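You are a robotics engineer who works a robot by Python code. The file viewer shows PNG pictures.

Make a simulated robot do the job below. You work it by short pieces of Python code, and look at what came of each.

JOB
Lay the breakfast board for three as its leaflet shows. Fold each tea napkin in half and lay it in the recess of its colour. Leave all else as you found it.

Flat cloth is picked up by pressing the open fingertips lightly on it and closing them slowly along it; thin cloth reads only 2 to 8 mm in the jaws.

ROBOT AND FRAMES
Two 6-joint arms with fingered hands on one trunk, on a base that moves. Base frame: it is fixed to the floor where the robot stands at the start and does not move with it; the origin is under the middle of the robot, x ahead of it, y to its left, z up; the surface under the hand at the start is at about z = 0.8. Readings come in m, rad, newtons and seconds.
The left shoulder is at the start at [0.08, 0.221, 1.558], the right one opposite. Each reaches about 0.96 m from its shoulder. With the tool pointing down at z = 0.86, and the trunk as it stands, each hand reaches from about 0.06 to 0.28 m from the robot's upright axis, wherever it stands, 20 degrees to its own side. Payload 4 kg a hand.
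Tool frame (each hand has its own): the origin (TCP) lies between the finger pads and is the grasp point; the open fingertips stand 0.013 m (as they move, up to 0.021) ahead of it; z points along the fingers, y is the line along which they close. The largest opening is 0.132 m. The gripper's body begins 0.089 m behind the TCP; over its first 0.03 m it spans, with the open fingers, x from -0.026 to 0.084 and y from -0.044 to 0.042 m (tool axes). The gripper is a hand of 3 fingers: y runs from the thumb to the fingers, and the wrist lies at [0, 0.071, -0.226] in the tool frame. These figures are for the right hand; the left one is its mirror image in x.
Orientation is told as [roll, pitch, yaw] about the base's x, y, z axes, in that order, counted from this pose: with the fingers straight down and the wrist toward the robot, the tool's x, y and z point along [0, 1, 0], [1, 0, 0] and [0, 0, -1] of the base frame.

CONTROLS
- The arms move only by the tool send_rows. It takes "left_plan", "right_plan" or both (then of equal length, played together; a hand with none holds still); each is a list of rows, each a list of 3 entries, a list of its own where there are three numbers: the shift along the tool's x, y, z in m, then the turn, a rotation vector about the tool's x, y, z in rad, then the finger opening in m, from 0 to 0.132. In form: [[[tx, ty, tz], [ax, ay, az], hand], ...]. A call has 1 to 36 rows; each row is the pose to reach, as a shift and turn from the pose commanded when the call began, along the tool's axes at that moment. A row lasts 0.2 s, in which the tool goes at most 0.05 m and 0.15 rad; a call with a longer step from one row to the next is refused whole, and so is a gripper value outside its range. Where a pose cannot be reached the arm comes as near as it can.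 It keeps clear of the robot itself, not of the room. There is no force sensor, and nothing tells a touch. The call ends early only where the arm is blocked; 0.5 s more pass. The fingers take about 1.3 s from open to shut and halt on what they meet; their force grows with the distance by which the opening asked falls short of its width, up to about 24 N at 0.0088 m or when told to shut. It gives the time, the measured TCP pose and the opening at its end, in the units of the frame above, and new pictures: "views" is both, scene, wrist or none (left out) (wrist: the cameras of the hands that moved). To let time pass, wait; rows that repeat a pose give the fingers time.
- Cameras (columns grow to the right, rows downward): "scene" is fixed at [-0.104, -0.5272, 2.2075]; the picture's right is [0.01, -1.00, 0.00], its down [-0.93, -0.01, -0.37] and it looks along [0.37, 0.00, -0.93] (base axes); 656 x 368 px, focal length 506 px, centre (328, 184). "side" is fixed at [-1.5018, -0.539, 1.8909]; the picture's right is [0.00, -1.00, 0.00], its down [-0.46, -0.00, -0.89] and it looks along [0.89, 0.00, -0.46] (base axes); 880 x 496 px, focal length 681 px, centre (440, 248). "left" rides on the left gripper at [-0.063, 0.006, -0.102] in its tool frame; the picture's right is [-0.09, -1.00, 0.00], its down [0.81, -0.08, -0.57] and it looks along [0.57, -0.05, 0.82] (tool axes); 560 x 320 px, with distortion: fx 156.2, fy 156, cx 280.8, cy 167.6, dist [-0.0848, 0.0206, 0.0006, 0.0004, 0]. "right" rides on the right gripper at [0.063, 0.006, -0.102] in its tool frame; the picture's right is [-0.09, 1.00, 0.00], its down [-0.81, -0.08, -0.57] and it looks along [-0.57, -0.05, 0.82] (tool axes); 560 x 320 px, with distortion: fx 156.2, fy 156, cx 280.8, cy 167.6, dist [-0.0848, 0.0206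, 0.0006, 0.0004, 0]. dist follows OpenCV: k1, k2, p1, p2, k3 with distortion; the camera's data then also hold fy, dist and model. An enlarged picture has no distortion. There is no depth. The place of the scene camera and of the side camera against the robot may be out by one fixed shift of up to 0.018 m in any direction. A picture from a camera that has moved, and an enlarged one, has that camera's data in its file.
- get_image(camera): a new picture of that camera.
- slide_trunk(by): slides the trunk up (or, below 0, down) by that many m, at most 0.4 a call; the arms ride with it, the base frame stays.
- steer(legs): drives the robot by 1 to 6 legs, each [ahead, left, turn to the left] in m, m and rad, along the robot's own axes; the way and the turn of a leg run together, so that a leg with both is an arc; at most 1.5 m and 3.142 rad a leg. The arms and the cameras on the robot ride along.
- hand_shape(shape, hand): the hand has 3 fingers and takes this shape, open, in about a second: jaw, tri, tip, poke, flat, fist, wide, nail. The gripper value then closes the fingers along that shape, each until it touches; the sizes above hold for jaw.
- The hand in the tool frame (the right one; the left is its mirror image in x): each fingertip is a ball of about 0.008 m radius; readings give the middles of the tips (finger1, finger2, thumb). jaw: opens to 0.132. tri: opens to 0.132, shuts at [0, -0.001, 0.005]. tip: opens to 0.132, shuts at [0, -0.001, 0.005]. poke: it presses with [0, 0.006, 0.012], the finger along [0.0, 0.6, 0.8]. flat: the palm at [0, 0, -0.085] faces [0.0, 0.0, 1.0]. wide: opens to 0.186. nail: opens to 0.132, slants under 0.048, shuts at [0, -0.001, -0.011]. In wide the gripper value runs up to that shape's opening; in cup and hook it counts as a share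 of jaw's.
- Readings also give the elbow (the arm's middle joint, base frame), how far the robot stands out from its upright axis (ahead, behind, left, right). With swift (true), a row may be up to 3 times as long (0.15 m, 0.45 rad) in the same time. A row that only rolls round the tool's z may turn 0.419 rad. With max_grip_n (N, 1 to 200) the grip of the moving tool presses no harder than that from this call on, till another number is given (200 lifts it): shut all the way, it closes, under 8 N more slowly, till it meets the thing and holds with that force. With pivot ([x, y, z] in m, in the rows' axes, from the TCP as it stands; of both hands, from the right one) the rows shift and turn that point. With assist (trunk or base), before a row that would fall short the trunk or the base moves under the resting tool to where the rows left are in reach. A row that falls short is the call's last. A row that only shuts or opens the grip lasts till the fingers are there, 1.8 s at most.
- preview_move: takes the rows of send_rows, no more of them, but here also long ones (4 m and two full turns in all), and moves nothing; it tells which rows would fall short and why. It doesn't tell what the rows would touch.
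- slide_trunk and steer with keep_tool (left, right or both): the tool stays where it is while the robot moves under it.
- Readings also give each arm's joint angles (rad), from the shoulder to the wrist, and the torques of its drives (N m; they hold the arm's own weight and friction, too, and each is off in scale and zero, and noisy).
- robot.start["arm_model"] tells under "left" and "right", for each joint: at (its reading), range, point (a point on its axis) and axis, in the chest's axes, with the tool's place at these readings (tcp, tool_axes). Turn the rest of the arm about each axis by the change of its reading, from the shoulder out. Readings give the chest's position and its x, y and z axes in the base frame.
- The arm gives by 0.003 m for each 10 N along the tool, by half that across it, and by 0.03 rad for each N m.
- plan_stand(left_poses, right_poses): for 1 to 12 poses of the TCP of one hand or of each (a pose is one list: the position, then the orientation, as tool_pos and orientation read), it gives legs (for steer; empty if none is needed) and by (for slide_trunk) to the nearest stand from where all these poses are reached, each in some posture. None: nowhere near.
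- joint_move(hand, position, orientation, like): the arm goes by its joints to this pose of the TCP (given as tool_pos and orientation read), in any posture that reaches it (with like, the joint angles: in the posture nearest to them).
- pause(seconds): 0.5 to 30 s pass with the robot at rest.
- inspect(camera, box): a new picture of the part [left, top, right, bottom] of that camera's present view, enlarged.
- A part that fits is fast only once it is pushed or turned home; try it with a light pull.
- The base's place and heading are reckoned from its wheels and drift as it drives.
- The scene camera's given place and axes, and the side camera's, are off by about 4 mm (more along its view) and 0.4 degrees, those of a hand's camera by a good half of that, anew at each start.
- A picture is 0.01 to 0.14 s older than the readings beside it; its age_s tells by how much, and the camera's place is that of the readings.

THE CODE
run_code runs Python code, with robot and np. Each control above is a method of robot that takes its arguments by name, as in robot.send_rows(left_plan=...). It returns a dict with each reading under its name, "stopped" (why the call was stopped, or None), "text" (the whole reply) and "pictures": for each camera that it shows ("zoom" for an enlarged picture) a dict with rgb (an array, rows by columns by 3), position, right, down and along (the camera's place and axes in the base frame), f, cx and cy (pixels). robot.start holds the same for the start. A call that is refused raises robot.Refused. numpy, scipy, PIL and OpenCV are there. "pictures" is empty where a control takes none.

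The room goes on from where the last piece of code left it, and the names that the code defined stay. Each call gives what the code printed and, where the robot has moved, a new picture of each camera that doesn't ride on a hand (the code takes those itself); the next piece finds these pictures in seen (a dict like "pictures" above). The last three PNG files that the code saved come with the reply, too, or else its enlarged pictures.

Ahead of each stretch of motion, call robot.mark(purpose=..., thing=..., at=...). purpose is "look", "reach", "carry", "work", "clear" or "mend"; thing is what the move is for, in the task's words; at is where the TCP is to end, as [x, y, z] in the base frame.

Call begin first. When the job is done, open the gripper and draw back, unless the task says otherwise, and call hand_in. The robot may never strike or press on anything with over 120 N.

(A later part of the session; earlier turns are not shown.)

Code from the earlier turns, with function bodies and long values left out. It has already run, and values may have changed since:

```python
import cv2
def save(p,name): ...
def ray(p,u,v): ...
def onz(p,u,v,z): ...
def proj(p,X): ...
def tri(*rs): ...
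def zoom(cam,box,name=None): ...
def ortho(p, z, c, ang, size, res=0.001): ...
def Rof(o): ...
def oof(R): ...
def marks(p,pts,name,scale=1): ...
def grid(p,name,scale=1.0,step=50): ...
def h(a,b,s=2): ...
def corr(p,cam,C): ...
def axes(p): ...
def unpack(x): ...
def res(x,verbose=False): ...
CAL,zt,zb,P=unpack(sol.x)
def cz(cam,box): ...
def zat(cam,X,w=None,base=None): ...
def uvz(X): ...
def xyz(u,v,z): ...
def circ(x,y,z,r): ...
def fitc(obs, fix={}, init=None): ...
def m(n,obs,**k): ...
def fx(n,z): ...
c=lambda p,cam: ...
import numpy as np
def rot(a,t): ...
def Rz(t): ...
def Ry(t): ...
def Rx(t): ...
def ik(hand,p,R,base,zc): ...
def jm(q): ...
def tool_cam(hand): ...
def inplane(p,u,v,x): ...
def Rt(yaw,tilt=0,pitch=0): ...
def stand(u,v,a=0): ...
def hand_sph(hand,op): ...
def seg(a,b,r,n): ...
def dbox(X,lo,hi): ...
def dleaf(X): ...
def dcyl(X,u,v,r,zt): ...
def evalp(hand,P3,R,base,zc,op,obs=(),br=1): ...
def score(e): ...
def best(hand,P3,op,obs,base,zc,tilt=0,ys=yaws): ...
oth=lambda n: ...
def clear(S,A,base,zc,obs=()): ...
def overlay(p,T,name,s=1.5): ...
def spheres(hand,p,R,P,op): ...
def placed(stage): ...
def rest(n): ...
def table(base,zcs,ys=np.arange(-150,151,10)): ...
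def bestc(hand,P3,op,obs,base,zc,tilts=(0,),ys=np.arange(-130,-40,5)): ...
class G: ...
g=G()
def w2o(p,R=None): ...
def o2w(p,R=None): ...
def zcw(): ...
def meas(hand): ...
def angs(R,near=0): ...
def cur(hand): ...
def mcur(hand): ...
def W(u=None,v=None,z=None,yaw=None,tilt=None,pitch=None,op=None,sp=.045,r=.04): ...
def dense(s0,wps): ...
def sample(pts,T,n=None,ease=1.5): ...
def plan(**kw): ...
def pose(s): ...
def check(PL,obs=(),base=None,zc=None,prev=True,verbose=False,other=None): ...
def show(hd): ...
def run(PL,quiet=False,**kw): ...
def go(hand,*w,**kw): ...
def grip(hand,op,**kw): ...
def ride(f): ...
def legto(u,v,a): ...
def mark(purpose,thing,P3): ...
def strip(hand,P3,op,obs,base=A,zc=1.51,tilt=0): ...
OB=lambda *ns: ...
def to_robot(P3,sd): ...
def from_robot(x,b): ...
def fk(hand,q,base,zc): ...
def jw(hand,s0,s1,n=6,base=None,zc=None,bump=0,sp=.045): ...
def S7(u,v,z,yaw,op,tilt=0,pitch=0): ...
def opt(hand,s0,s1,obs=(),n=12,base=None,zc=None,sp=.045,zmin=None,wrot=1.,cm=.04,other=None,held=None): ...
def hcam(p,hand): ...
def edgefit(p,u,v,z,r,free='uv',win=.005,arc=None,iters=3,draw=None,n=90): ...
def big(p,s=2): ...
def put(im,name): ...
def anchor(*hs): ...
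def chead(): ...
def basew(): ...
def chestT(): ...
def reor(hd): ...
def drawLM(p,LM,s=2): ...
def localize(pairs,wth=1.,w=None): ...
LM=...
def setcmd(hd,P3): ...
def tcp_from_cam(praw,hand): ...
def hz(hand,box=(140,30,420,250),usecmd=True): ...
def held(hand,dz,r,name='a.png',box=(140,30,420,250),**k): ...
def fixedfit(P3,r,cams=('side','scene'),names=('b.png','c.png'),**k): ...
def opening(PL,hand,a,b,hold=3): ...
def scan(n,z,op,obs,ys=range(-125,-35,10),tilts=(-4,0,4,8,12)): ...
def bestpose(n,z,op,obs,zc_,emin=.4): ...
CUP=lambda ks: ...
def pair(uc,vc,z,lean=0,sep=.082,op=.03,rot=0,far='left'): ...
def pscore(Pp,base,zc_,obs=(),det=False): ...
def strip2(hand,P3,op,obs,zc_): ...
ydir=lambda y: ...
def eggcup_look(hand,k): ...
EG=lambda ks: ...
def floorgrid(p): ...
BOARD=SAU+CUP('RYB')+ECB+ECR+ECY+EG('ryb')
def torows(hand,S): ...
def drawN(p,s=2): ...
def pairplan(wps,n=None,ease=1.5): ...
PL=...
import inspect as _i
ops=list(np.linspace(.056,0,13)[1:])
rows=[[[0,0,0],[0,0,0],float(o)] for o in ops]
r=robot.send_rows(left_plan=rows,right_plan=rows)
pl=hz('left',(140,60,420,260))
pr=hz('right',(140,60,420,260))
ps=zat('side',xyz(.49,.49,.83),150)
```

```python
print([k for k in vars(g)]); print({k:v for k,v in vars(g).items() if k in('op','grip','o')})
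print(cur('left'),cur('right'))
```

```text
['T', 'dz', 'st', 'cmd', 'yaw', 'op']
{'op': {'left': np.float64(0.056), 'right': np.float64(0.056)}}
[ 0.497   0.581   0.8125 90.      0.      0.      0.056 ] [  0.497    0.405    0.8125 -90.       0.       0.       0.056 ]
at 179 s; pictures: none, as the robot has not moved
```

```python
g.op={'left':0.,'right':0.}
PL=pairplan([(pair(.497,.493,.84,sep=.088,op=0),dict(sp=.012)),(pair(.493,.491,.96,sep=.088,op=0),dict(sp=.025))])
ok=check(PL)
print(ok)
mark('work','blue tea napkin',(.493,.579,.96))
r=run(PL)
pl=hz('left',(100,30,460,300)); pr=hz('right',(100,30,460,300))
put(pl['rgb'] if isinstance(pl,dict) else pl,'a.png'); put(pr['rgb'],'b.png')
ps=zat('side',xyz(.49,.49,.89),150); put(drawN(ps),'c.png')
```

```text
left 9 rows {'wall': (303, 1), 'leaf': (115, 1), 'table': (70, 1), 'col': (118, 2), 'obj': (1000, 1)} jm [1.81 1.4  0.83 2.12 0.12 1.08] |q6|min 1.60 dq 0.06
right 9 rows {'wall': (479, 1), 'leaf': (214, 1), 'table': (77, 1), 'col': (40, 1), 'obj': (1000, 1)} jm [1.12 1.21 0.59 2.34 0.42 0.54] |q6|min 1.23 dq 0.06
arm-arm -2 mm row 9
preview: right hand would fall short: row 8, 9 (row 8: the arm would meet the other arm; short by 0.014 m and 0.0 rad; the last pose is in reach with the trunk moved by -0.1 m; with assist the robot looks for a place from which the rows are in reach)
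None
STOP None time: 180.9
left_tool_pos: [0.762, -0.071, 0.9505]
left_orientation: [-0.002, -0.002, 0.777]
left_opening: 0.0074
left_shape: jaw
left_fingertips: [[-0.0125, 0.0063, 0.0034], [0.0117, 0.0087, 0.0029], [-0.0008, -0.0037, -0.0003]]
left_joint angles: [-0.061, 0.29, 0.0, 1.726, 0.733, -1.868, 1.906]
left_joint torques: [-0.48, 16.14, -0.54, 6.85, 0.47, 0.25, -0.13]
left_elbow: [0.5948, 0.2279, 1.063]
right_tool_pos: [0.6395, 0.0546, 0.9372]
right_orientation: [-0.004, 0.0, -2.367]
right_opening: 0.008
right_shape: jaw
right_fingertips: [[0.0118, 0.0065, 0.0027], [-0.0121, 0.0068, 0.0027], [-0.0006, -0.0053, -0.0001]]
right_joint angles: [-0.75, 0.105, 0.0, 1.929, 0.49, -1.52, 2.429]
right_joint torques: [-0.92, 15.4, 0.63, 6.33, 0.56, 0.14, 0.3]
right_elbow: [0.2635, 0.0191, 1.0426]
right hand out of reach, approached as far as the arm can: row 8 (row 8: the arm would meet the other arm; short by 0.016 m and 0.0 rad)
left joints allow a turn about the tool's z of: [0.0, -0.873]
right joints allow a turn about the tool's z of: [0.524, -0.175]
trunk travel left (down, up): [-0.666, 0.174]
robot x, y, heading: [0.2875, 0.2348, -0.792]
stands out: [0.639, 0.29, 0.298, 0.321]
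chest position: [0.2918, 0.233, 1.4125]
chest axes: [[0.7019, -0.7123, -0.0022], [0.7123, 0.7019, -0.0005], [0.0019, -0.0012, 1.0]]
Traceback (most recent call last):
  File "code90", line 6, in <module>
    r=run(PL)
RuntimeError: stopped
at 181 s; pictures: scene, side
```

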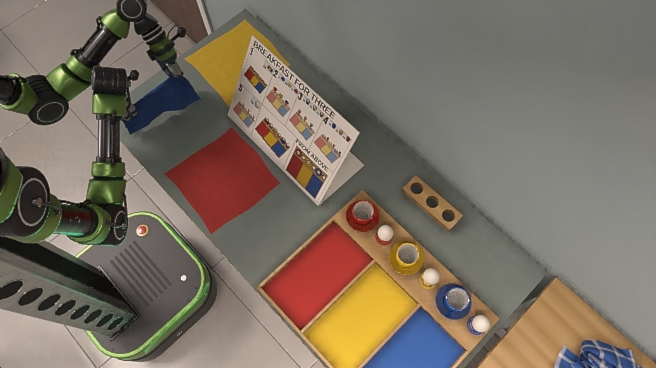

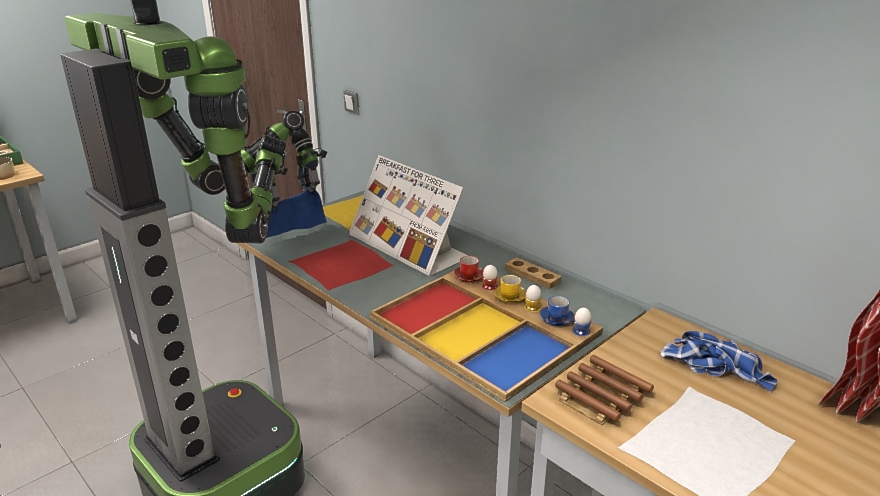

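```python
print(mcur('left'),mcur('right')); print(cur('left'),cur('right'))
pl=hz('left',(100,30,460,300)); pr=hz('right',(100,30,460,300))
put(drawN(pl),'a.png'); put(drawN(pr),'b.png')
ps=zat('side',xyz(.49,.49,.89),150); put(drawN(ps),'c.png')
```

```text
[ 0.4944  0.5802  0.9505 90.156  -0.1146 -0.1146  0.0074] [  0.4947   0.4048   0.9372 -89.9817  -0.2292   0.       0.008 ]
[ 0.4944  0.5802  0.9505 90.156  -0.1146 -0.1146  0.    ] [  0.4947   0.4048   0.9372 -89.9817  -0.2292   0.       0.    ]
at 182 s; pictures: a.png, b.png, c.png
```

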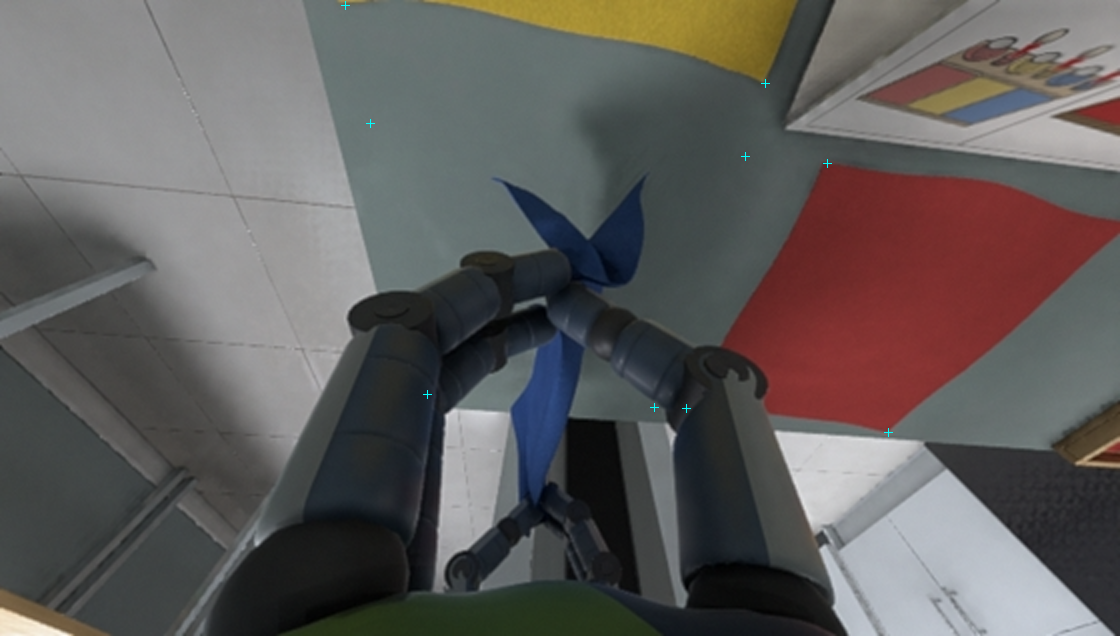

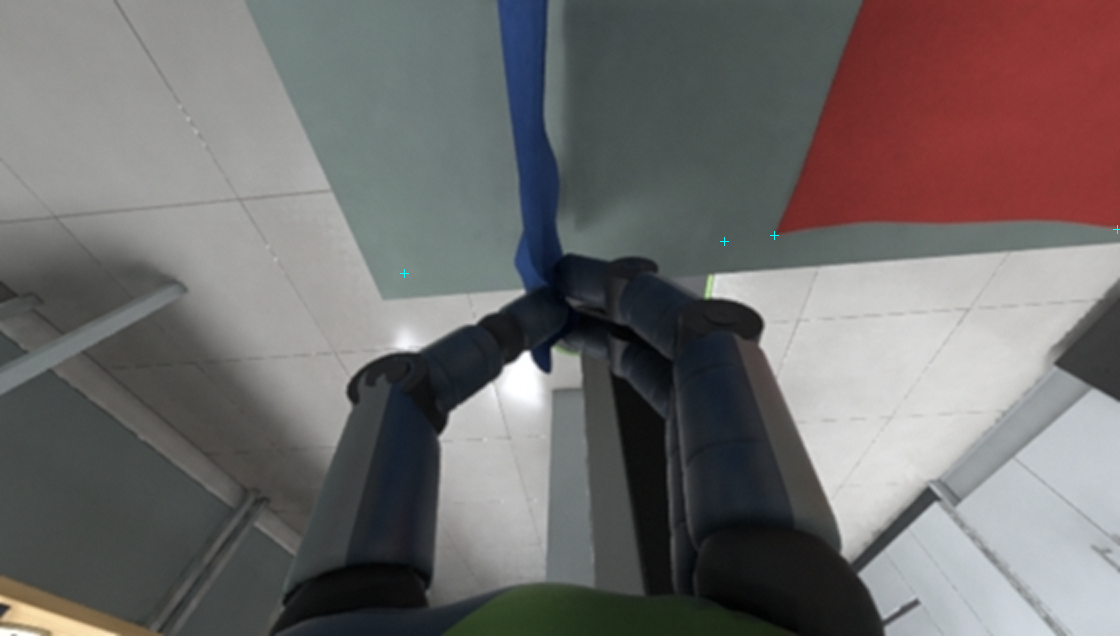

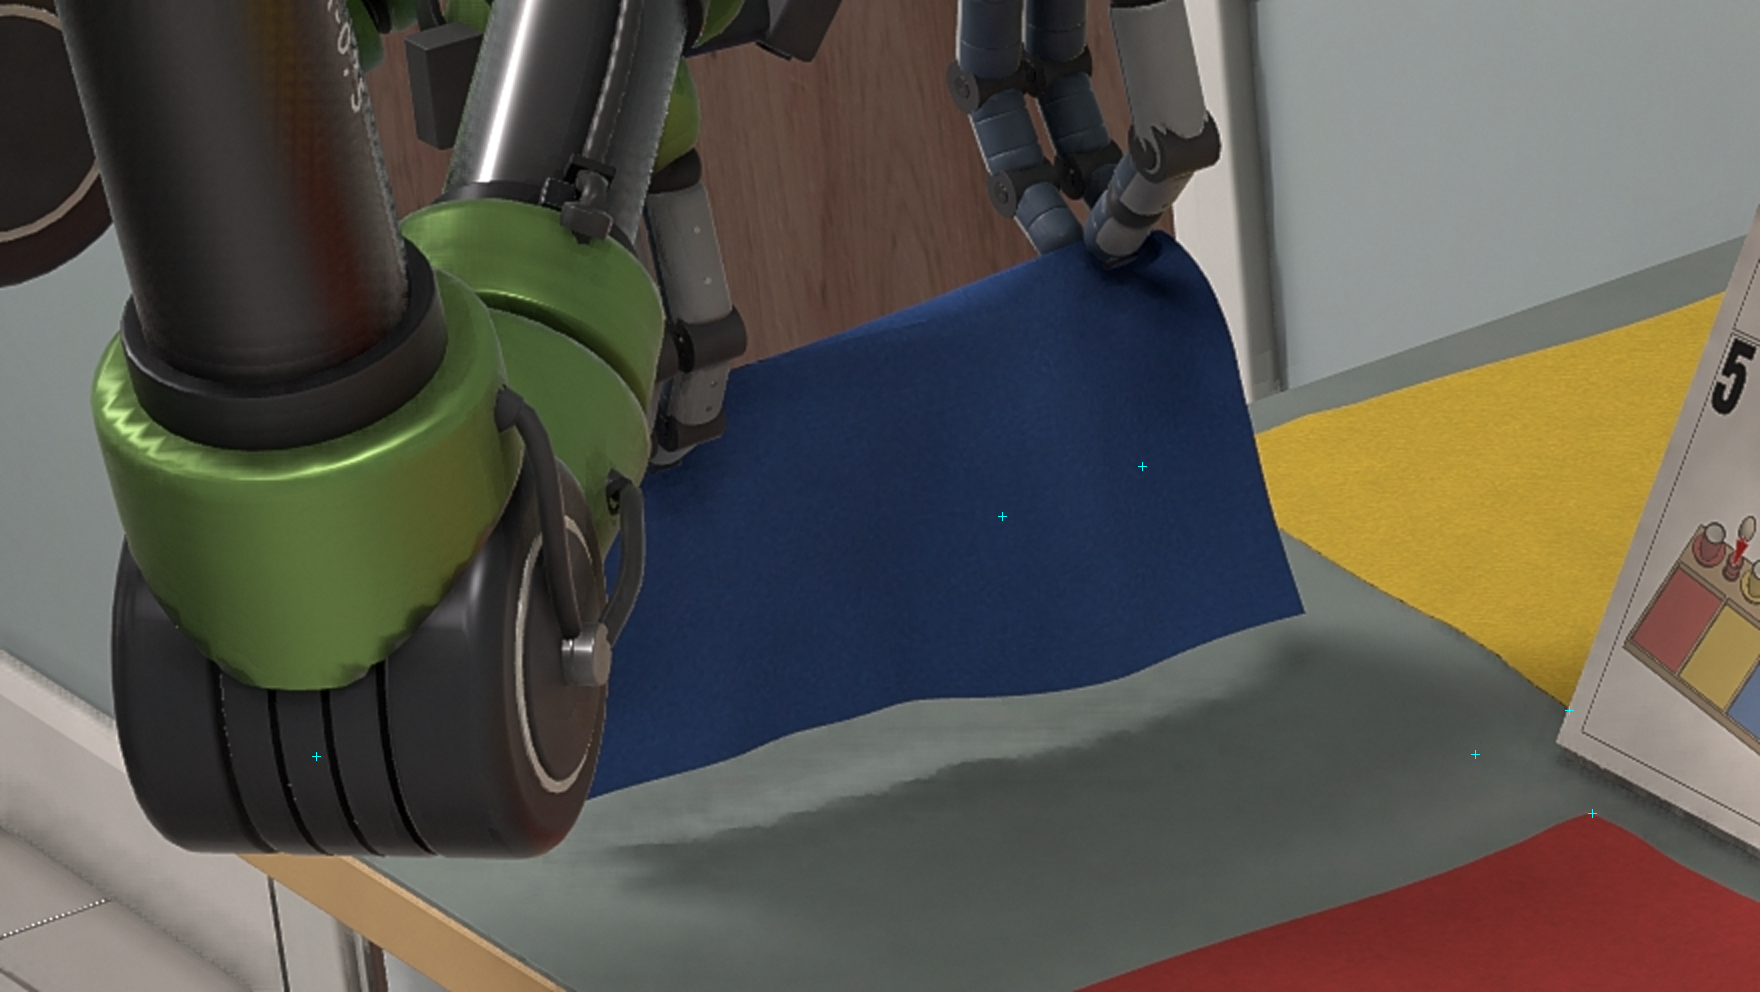

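```python
def pinfo(Pp,base,zc_,obs=()):
    E={hd:evalp(hd,s[:3],Rt(*s[3:6]),base,zc_,s[6],obs) for hd,s in Pp.items()}
    if None in E.values(): return None
    a,b=[np.vstack(e[2:]) for e in E.values()]
    aa=(np.linalg.norm(a[:,None,:3]-b[None,:,:3],axis=2)-a[:,None,3]-b[None,:,3]).min()
    return min(score(e) for e in E.values()),aa,E
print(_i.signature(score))
for zc_ in (1.41,1.45):
  for v0 in (.04,0,-.04):
    print('zc',zc_,'v0',v0)
    for z,lean in ((.975,0),(.93,10),(.88,20),(.83,30)):
        s=''
        for y in (.15,.1,.05,0,-.05,-.1,-.15):
            o=pinfo(pair(-.55+y,.49,z,lean,sep=.088,op=.008),stand(-.55,v0,0),zc_,())
            s+='   --/-- ' if o is None else ' %4d/%3d'%(o[0]*1000,o[1]*1000)
        print('  z',z,'lean',lean,s)
```

```text
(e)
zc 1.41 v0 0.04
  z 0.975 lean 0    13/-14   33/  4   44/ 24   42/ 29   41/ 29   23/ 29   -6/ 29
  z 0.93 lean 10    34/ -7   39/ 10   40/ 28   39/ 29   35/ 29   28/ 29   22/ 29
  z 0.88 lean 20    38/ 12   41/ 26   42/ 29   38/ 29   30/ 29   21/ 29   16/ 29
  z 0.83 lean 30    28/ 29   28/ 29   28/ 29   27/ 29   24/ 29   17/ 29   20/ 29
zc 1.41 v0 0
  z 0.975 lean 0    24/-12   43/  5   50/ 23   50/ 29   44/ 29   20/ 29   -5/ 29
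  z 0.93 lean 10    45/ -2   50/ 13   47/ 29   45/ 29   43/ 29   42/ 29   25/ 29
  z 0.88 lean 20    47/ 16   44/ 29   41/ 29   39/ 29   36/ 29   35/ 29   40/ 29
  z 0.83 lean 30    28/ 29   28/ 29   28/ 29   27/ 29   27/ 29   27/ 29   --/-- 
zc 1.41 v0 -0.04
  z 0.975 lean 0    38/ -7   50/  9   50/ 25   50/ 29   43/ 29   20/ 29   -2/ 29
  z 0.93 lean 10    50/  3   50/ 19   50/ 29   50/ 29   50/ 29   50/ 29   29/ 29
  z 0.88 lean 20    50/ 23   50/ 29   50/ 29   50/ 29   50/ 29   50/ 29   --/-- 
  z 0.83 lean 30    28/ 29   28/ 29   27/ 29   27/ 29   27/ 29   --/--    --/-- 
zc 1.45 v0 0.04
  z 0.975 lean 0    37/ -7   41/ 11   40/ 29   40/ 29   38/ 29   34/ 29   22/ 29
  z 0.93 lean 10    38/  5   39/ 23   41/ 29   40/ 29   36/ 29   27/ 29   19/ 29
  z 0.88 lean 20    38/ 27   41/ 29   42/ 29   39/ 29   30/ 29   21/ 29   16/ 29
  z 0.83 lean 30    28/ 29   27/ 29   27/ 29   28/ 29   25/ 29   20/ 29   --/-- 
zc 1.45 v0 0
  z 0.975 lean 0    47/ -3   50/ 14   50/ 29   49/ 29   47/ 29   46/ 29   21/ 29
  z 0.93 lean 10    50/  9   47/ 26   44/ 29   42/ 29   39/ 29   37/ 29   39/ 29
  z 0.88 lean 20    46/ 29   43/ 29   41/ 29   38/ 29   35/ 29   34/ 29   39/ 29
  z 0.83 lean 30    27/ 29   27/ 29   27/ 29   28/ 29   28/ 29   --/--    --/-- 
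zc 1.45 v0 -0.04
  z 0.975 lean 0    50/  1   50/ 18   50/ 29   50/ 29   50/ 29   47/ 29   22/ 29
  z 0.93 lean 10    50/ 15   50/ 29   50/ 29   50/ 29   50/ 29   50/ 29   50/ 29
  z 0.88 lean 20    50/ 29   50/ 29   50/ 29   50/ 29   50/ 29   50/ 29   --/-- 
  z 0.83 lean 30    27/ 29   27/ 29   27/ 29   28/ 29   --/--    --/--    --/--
at 182 s; pictures: none, as the robot has not moved
```

```python
pl=hz('left',(330,120,560,320)); pr=hz('right',(330,60,560,260))
def drawfloor(p,s=2):
    im=big(p,s)
    for (u0,v0) in [(-.52,.0)]:
        pts=[(u0+a,v0+b) for a,b in [(.25,.24),(-.25,.24),(-.25,-.29),(.25,-.29),(.25,.24)]]
        for a,b in zip(pts[:-1],pts[1:]):
            for t in np.linspace(0,1,30):
                X=xyz(a[0]+(b[0]-a[0])*t,a[1]+(b[1]-a[1])*t,0)
                if (X-p['position'])@p['along']>.02:
                    w=proj(p,X)*s
                    if abs(w).max()<3000: cv2.circle(im,(int(w[0]),int(w[1])),2,(255,255,0),-1)
    return im
put(drawfloor(pl),'a.png'); put(drawfloor(pr),'b.png')
put(drawfloor(corr(robot.get_image(camera='side')['pictures']['side'],'side',CAL),1),'c.png')
```

```text
at 182 s; pictures: a.png, b.png, c.png
```

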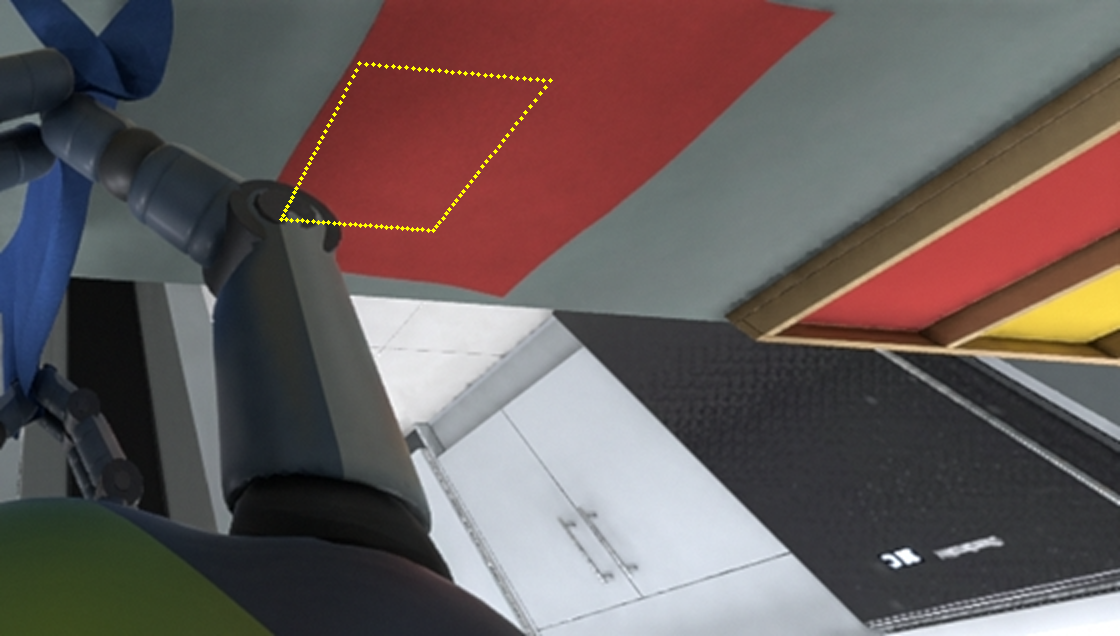

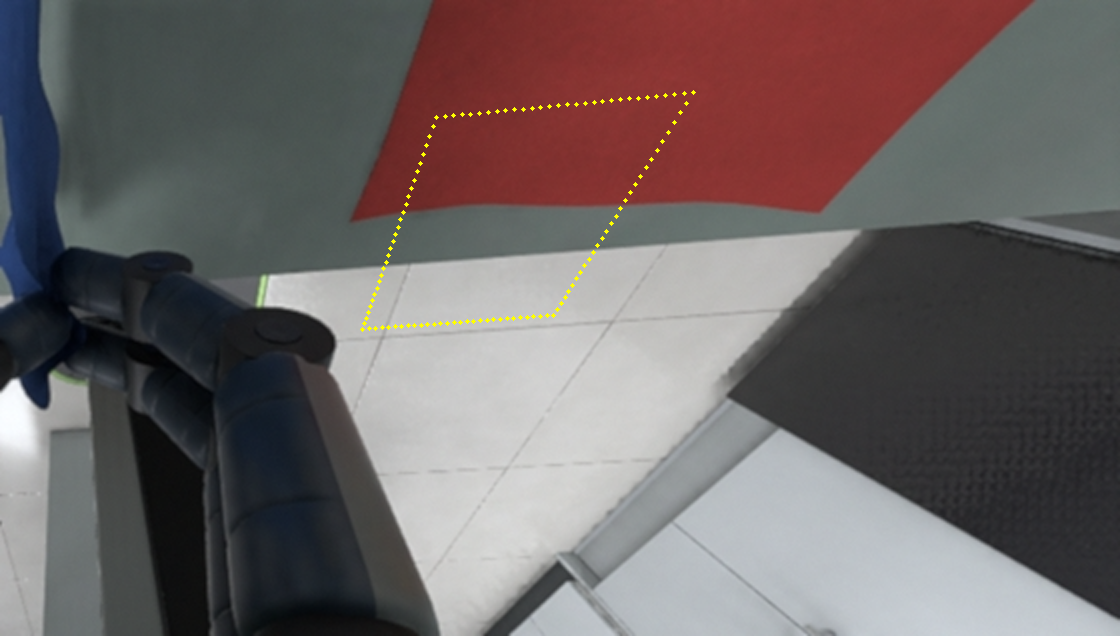

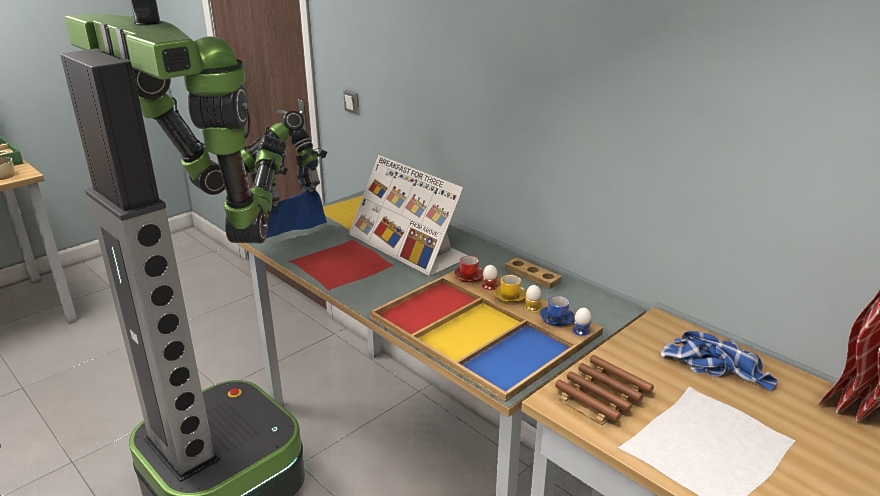

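```python
def okprev(PL):
    import io,contextlib
    b=io.StringIO()
    with contextlib.redirect_stdout(b): check(PL,BOARD)
    t=b.getvalue(); print(t.strip()); return 'every row is in reach' in t
PL=pairplan([(pair(.44,.484,.972,sep=.088,op=0),dict(sp=.025))])
assert okprev(PL)
mark('carry','blue tea napkin',(-.43,.56,.972))
r=run(PL)
lg=legto(-.5,.022,0); print(lg)
ride(lambda: robot.steer(legs=[lg]))
print(mcur('left'),mcur('right'),basew())
pl=hz('left',(100,30,460,300)); pr=hz('right',(100,30,460,300))
put(drawLM(pl,LM),'a.png'); put(drawLM(pr,LM),'b.png')
ps=zat('side',xyz(-.47,.49,.89),220); put(drawLM(ps,LM),'c.png')
```

```text
left 5 rows {'wall': (305, 1), 'leaf': (133, 5), 'table': (118, 1), 'col': (122, 5), 'obj': (566, 5)} jm [1.69 1.45 0.8  2.13 0.14 0.97] |q6|min 1.85 dq 0.03
right 5 rows {'wall': (480, 1), 'leaf': (264, 1), 'table': (142, 1), 'col': (44, 5), 'obj': (552, 3)} jm [1.13 1.19 0.44 2.32 0.33 0.57] |q6|min 1.55 dq 0.05
arm-arm 4 mm row 1
preview: every row is in reach
left meas [ 0.4404  0.5698  0.9736 89.5831 -0.0573 -0.1719  0.0074] err [ 0.0004 -0.0022  0.0016 -0.4169 -0.0573 -0.1719] 
   tips [[-0.0125, 0.0063, 0.0034], [0.0117, 0.0087, 0.0029], [-0.0008, -0.0037, -0.0003]] q [-0.18, 0.304, 0.0, 1.778, 0.717, -1.855, 2.03] zc 1.4125
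right meas [  0.4392   0.3945   0.972  -89.8671  -0.2292  -0.       0.008 ] err [-0.0008 -0.0015  0.      0.1329 -0.2292 -0.    ] 
   tips [[0.0118, 0.0065, 0.0027], [-0.0121, 0.0068, 0.0027], [-0.0006, -0.0053, -0.0001]] q [-0.654, 0.035, 0.0, 2.122, 0.538, -1.669, 2.417] zc 1.4125
[-0.013714805312898898, -0.870576018133825, -0.003771163707821934]
stopped None base uv [-0.5051  0.0229] a -0.50 zc 1.4128
[-0.4417  0.5602  0.9747 88.9533  0.0573 -0.2865  0.0074] [ -0.4393   0.3851   0.9716 -90.4967  -0.1719   0.2292   0.008 ] (np.float64(-0.34300605132505085), np.float64(-0.3715039810519043), np.float64(-0.7994830644538513))
at 191 s; pictures: scene, side, a.png, b.png, c.png
```

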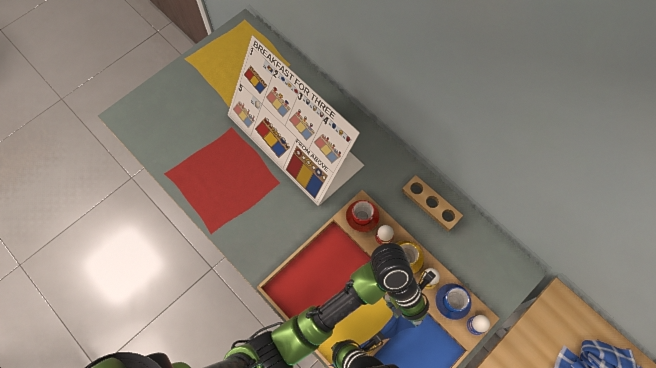

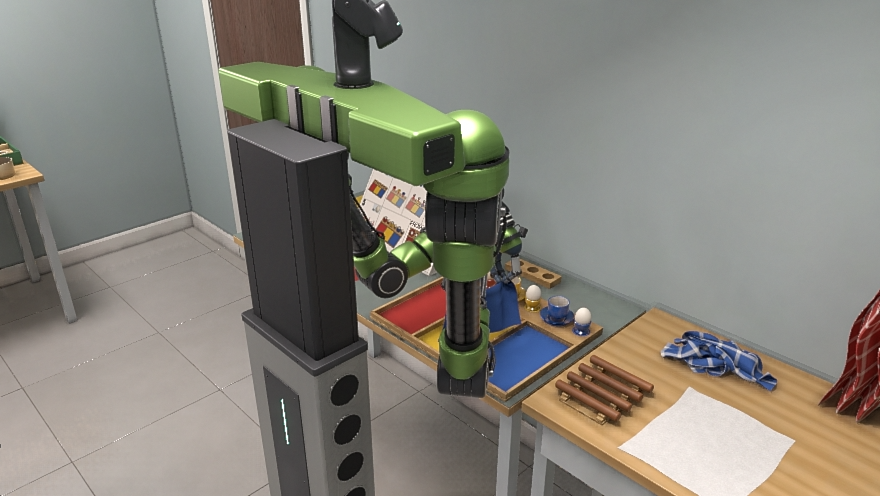

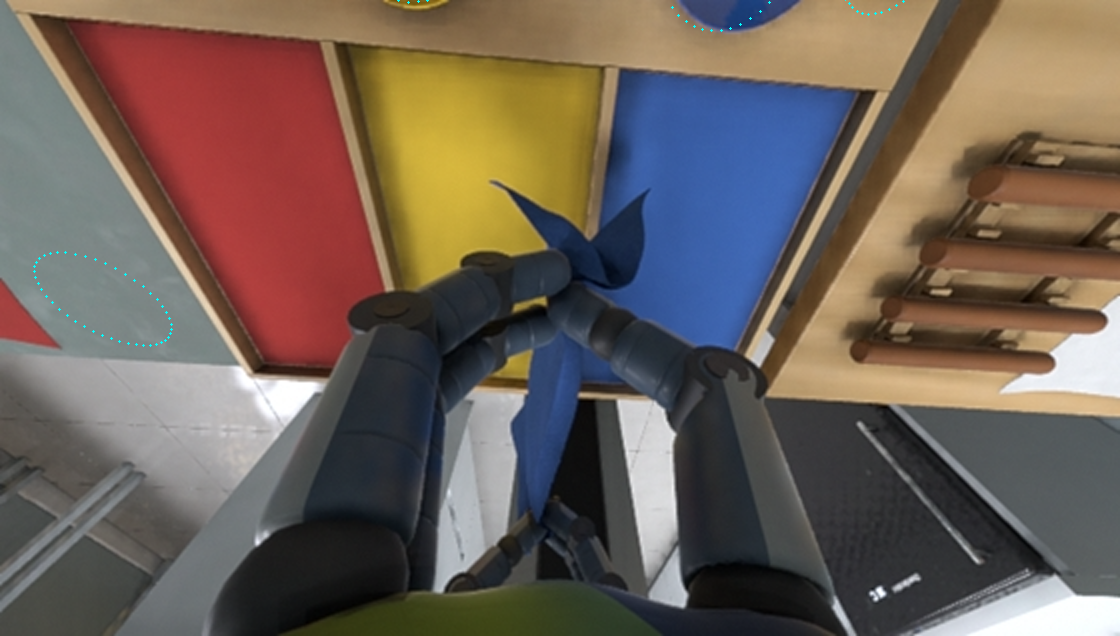

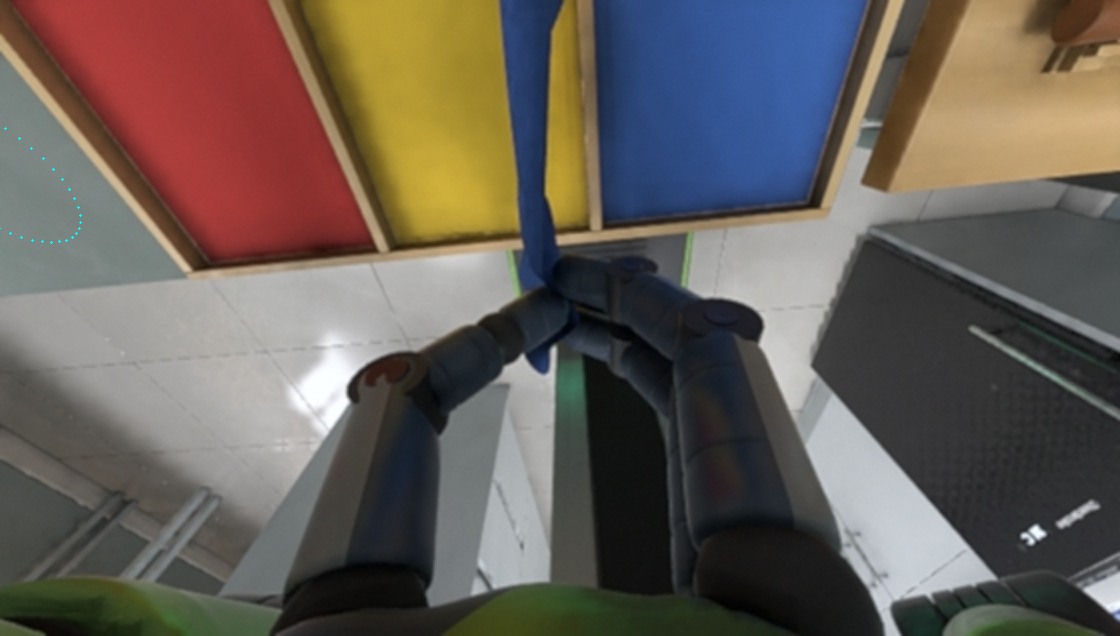

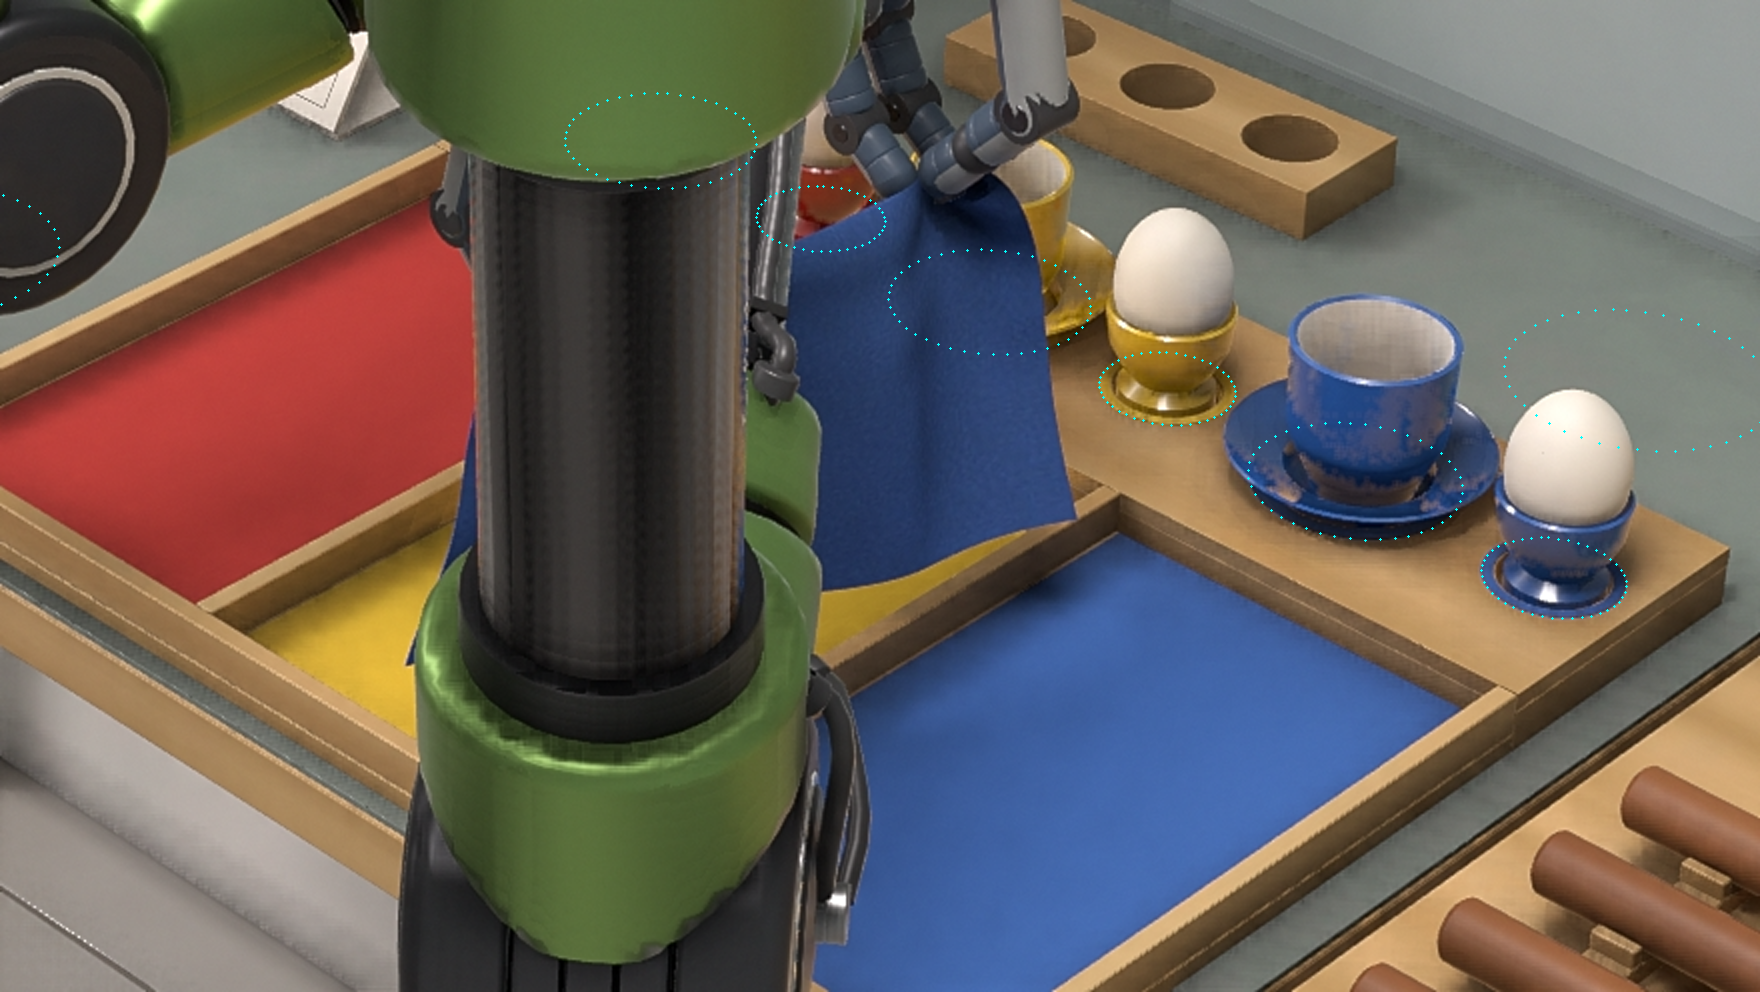

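```python
REC={'r':(-.128,-.288),'y':(-.296,-.456),'b':(-.4635,-.6235)};RV=(.351,.627)
def drawR(p,s=2,im=None):
    im=big(p,s) if im is None else im
    for k,(a,b) in REC.items():
        for u in (a,b):
            for v in RV:
                X=xyz(u,v,.825)
                if (X-p['position'])@p['along']>.02:
                    w=proj(p,X)*s
                    if abs(w).max()<3000: cv2.drawMarker(im,(int(round(w[0]+.5)),int(round(w[1]+.5))),(0,255,255),cv2.MARKER_CROSS,9,1)
    return im
pl=hz('left',(200,40,420,180)); pr=hz('right',(200,60,420,200))
put(drawR(pl),'a.png'); put(drawR(pr),'b.png')
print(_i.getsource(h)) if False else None
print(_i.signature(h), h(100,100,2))
```

```text
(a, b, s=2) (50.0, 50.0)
at 191 s; pictures: a.png, b.png
```

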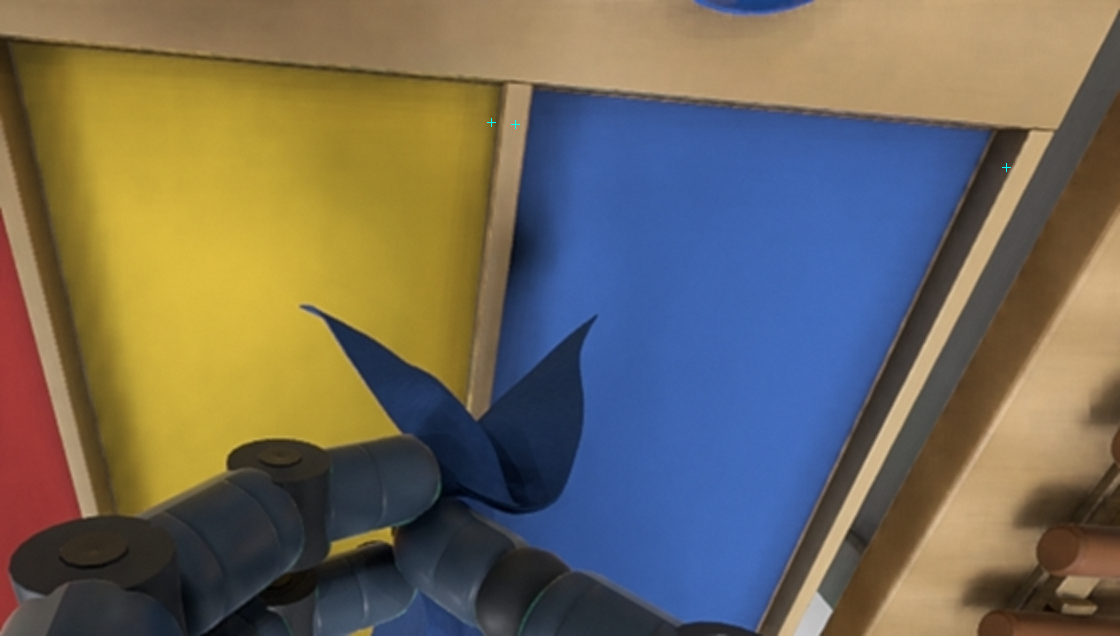

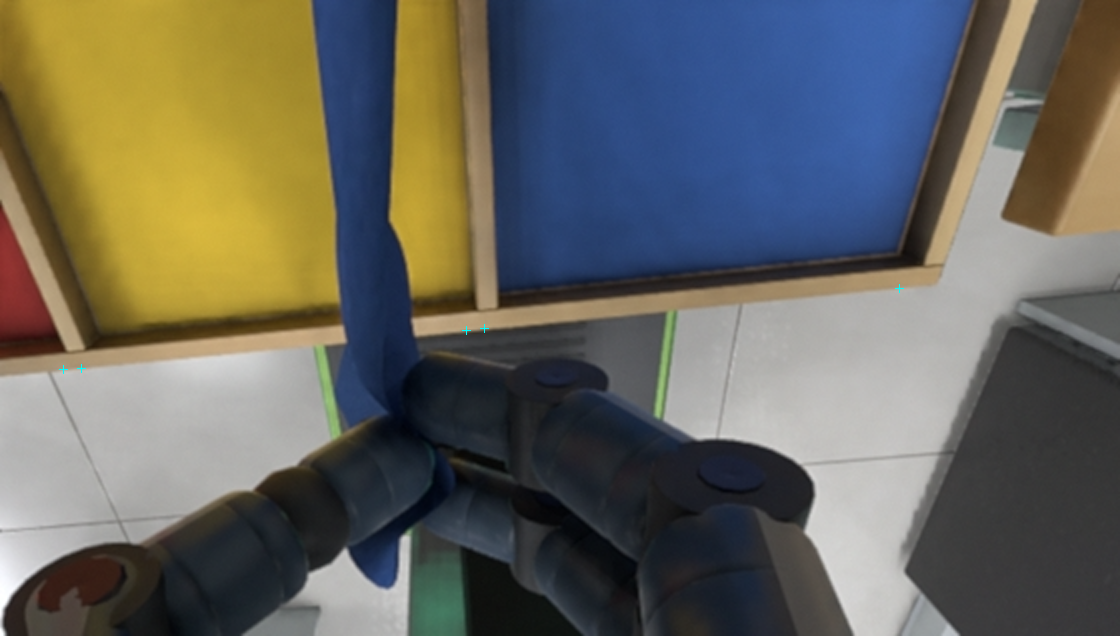

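```python
prs=[]
for p,lst in [(pl,[((508,83),(-.456,.627)),((532,85),(-.4635,.627)),((1030,129),(-.6235,.627))]),(pr,[((477,309),(-.456,.351)),((498,308),(-.4635,.351)),((923,266),(-.6235,.351)),((86,349),(-.296,.351)),((66,351),(-.288,.351))])]:
    for px,tr in lst:
        m=uvz(onz(p,*h(*px),.825)); prs.append((tr,m[:2])); print(tr,m)
localize(prs)
print(mcur('left'),mcur('right'))
pl=hz('left',(200,40,420,180)); pr=hz('right',(200,60,420,200))
X,e=tri(ray(pl,*h(597,315)),ray(ps,*h(1075,518))); print('far right-layer corner',uvz(X),e)
psc=zat('scene',xyz(-.45,.49,.88),150); put(drawR(psc),'a.png')
ps=zat('side',xyz(-.47,.49,.89),220); put(drawR(ps),'b.png')
```

```text
(-0.456, 0.627) [-0.46    0.6368  0.825 ]
(-0.4635, 0.627) [-0.4674  0.6369  0.825 ]
(-0.6235, 0.627) [-0.6252  0.6371  0.825 ]
(-0.456, 0.351) [-0.4612  0.3589  0.825 ]
(-0.4635, 0.351) [-0.4694  0.3585  0.825 ]
(-0.6235, 0.351) [-0.6303  0.3584  0.825 ]
(-0.296, 0.351) [-0.3014  0.3585  0.825 ]
(-0.288, 0.351) [-0.2929  0.3584  0.825 ]
shift [-0.0047  0.0084] deg 0.38 res mm [-0.7  1.3 -0.8  1.2 -1.7 -0.9  0.2 -0.5  1.  -0.3  2.5 -0.5 -0.1  0.
 -0.4 -0.3] base [-0.4975  0.0142] -0.88
[-0.4376  0.5519  0.9747 88.5734  0.0573 -0.2865  0.0074] [ -0.434    0.3768   0.9716 -90.8766  -0.1719   0.2292   0.008 ]
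far right-layer corner [-0.4899  0.5697  0.8548] [0.0005646390471856795, 0.0005646390471855456]
at 191 s; pictures: a.png, b.png
```

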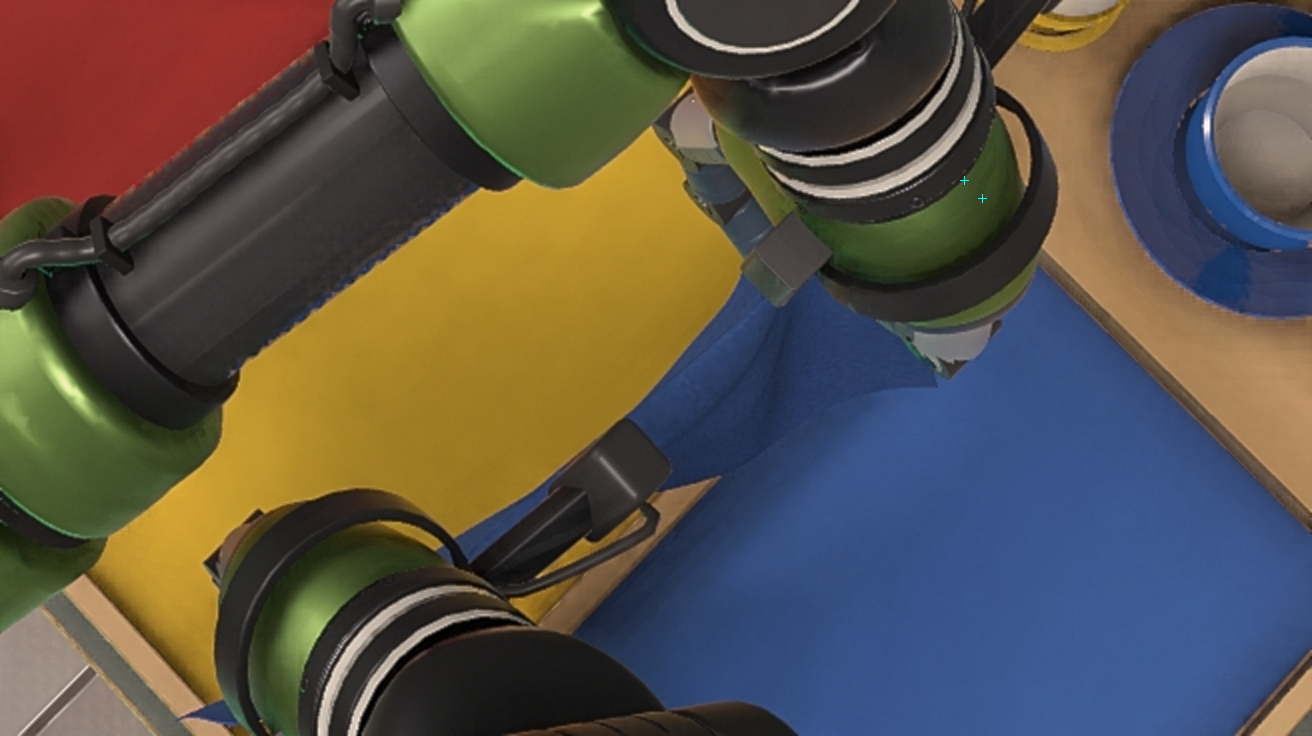

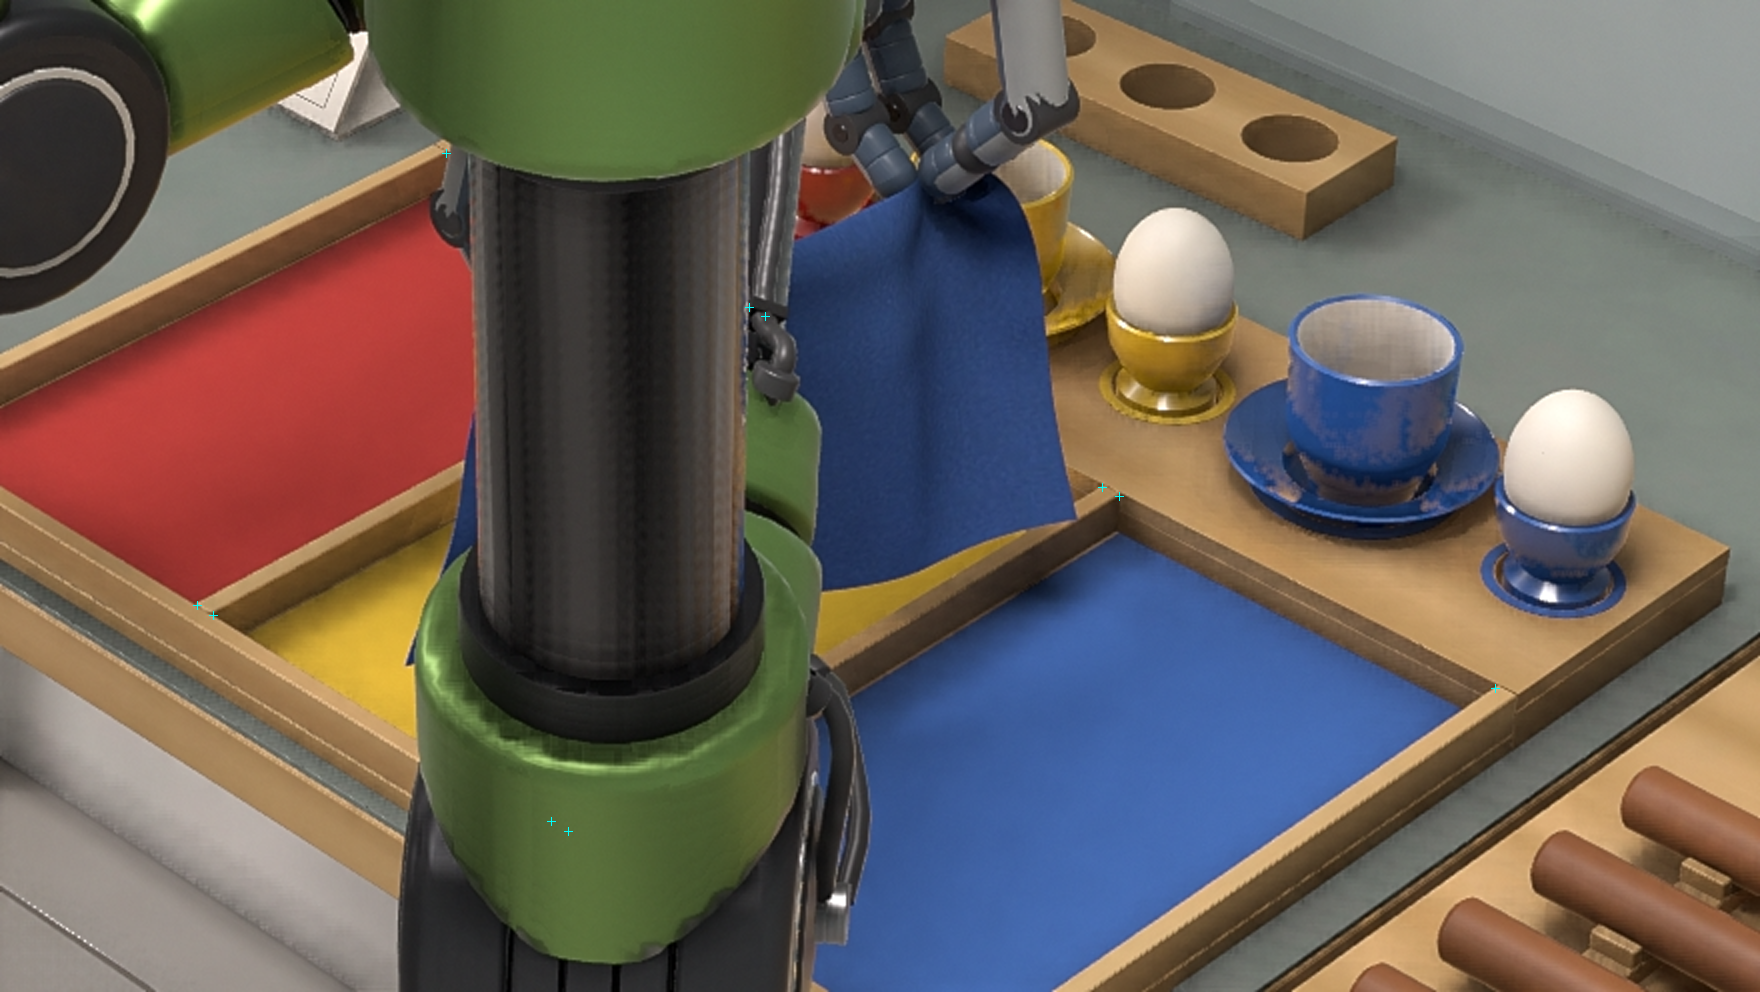

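```python
X,e=tri(ray(psc,*h(178,718)),ray(ps,*h(408,665))); print('near corner',uvz(X),e)
X,e=tri(ray(psc,*h(937,386)),ray(ps,*h(1075,518))); print('far R corner',uvz(X),e)
pr2=hz('right',(170,0,390,125)); put(drawR(pr2),'a.png')
pl2=hz('left',(200,150,360,290)); put(drawR(pl2),'b.png')
for z in (.85,.86,.87,.88): print(z,uvz(onz(pl,*h(300,306),z)))
```

```text
near corner [-0.4004  0.3414  0.8617] [0.00016103825408677092, 0.00016103825408714554]
far R corner [-0.4904  0.5687  0.8555] [0.00035028274497293685, 0.00035028274497278685]
0.85 [-0.3943  0.5654  0.85  ]
0.86 [-0.3961  0.5677  0.86  ]
0.87 [-0.3978  0.5699  0.87  ]
0.88 [-0.3995  0.5722  0.88  ]
at 191 s; pictures: a.png, b.png
```

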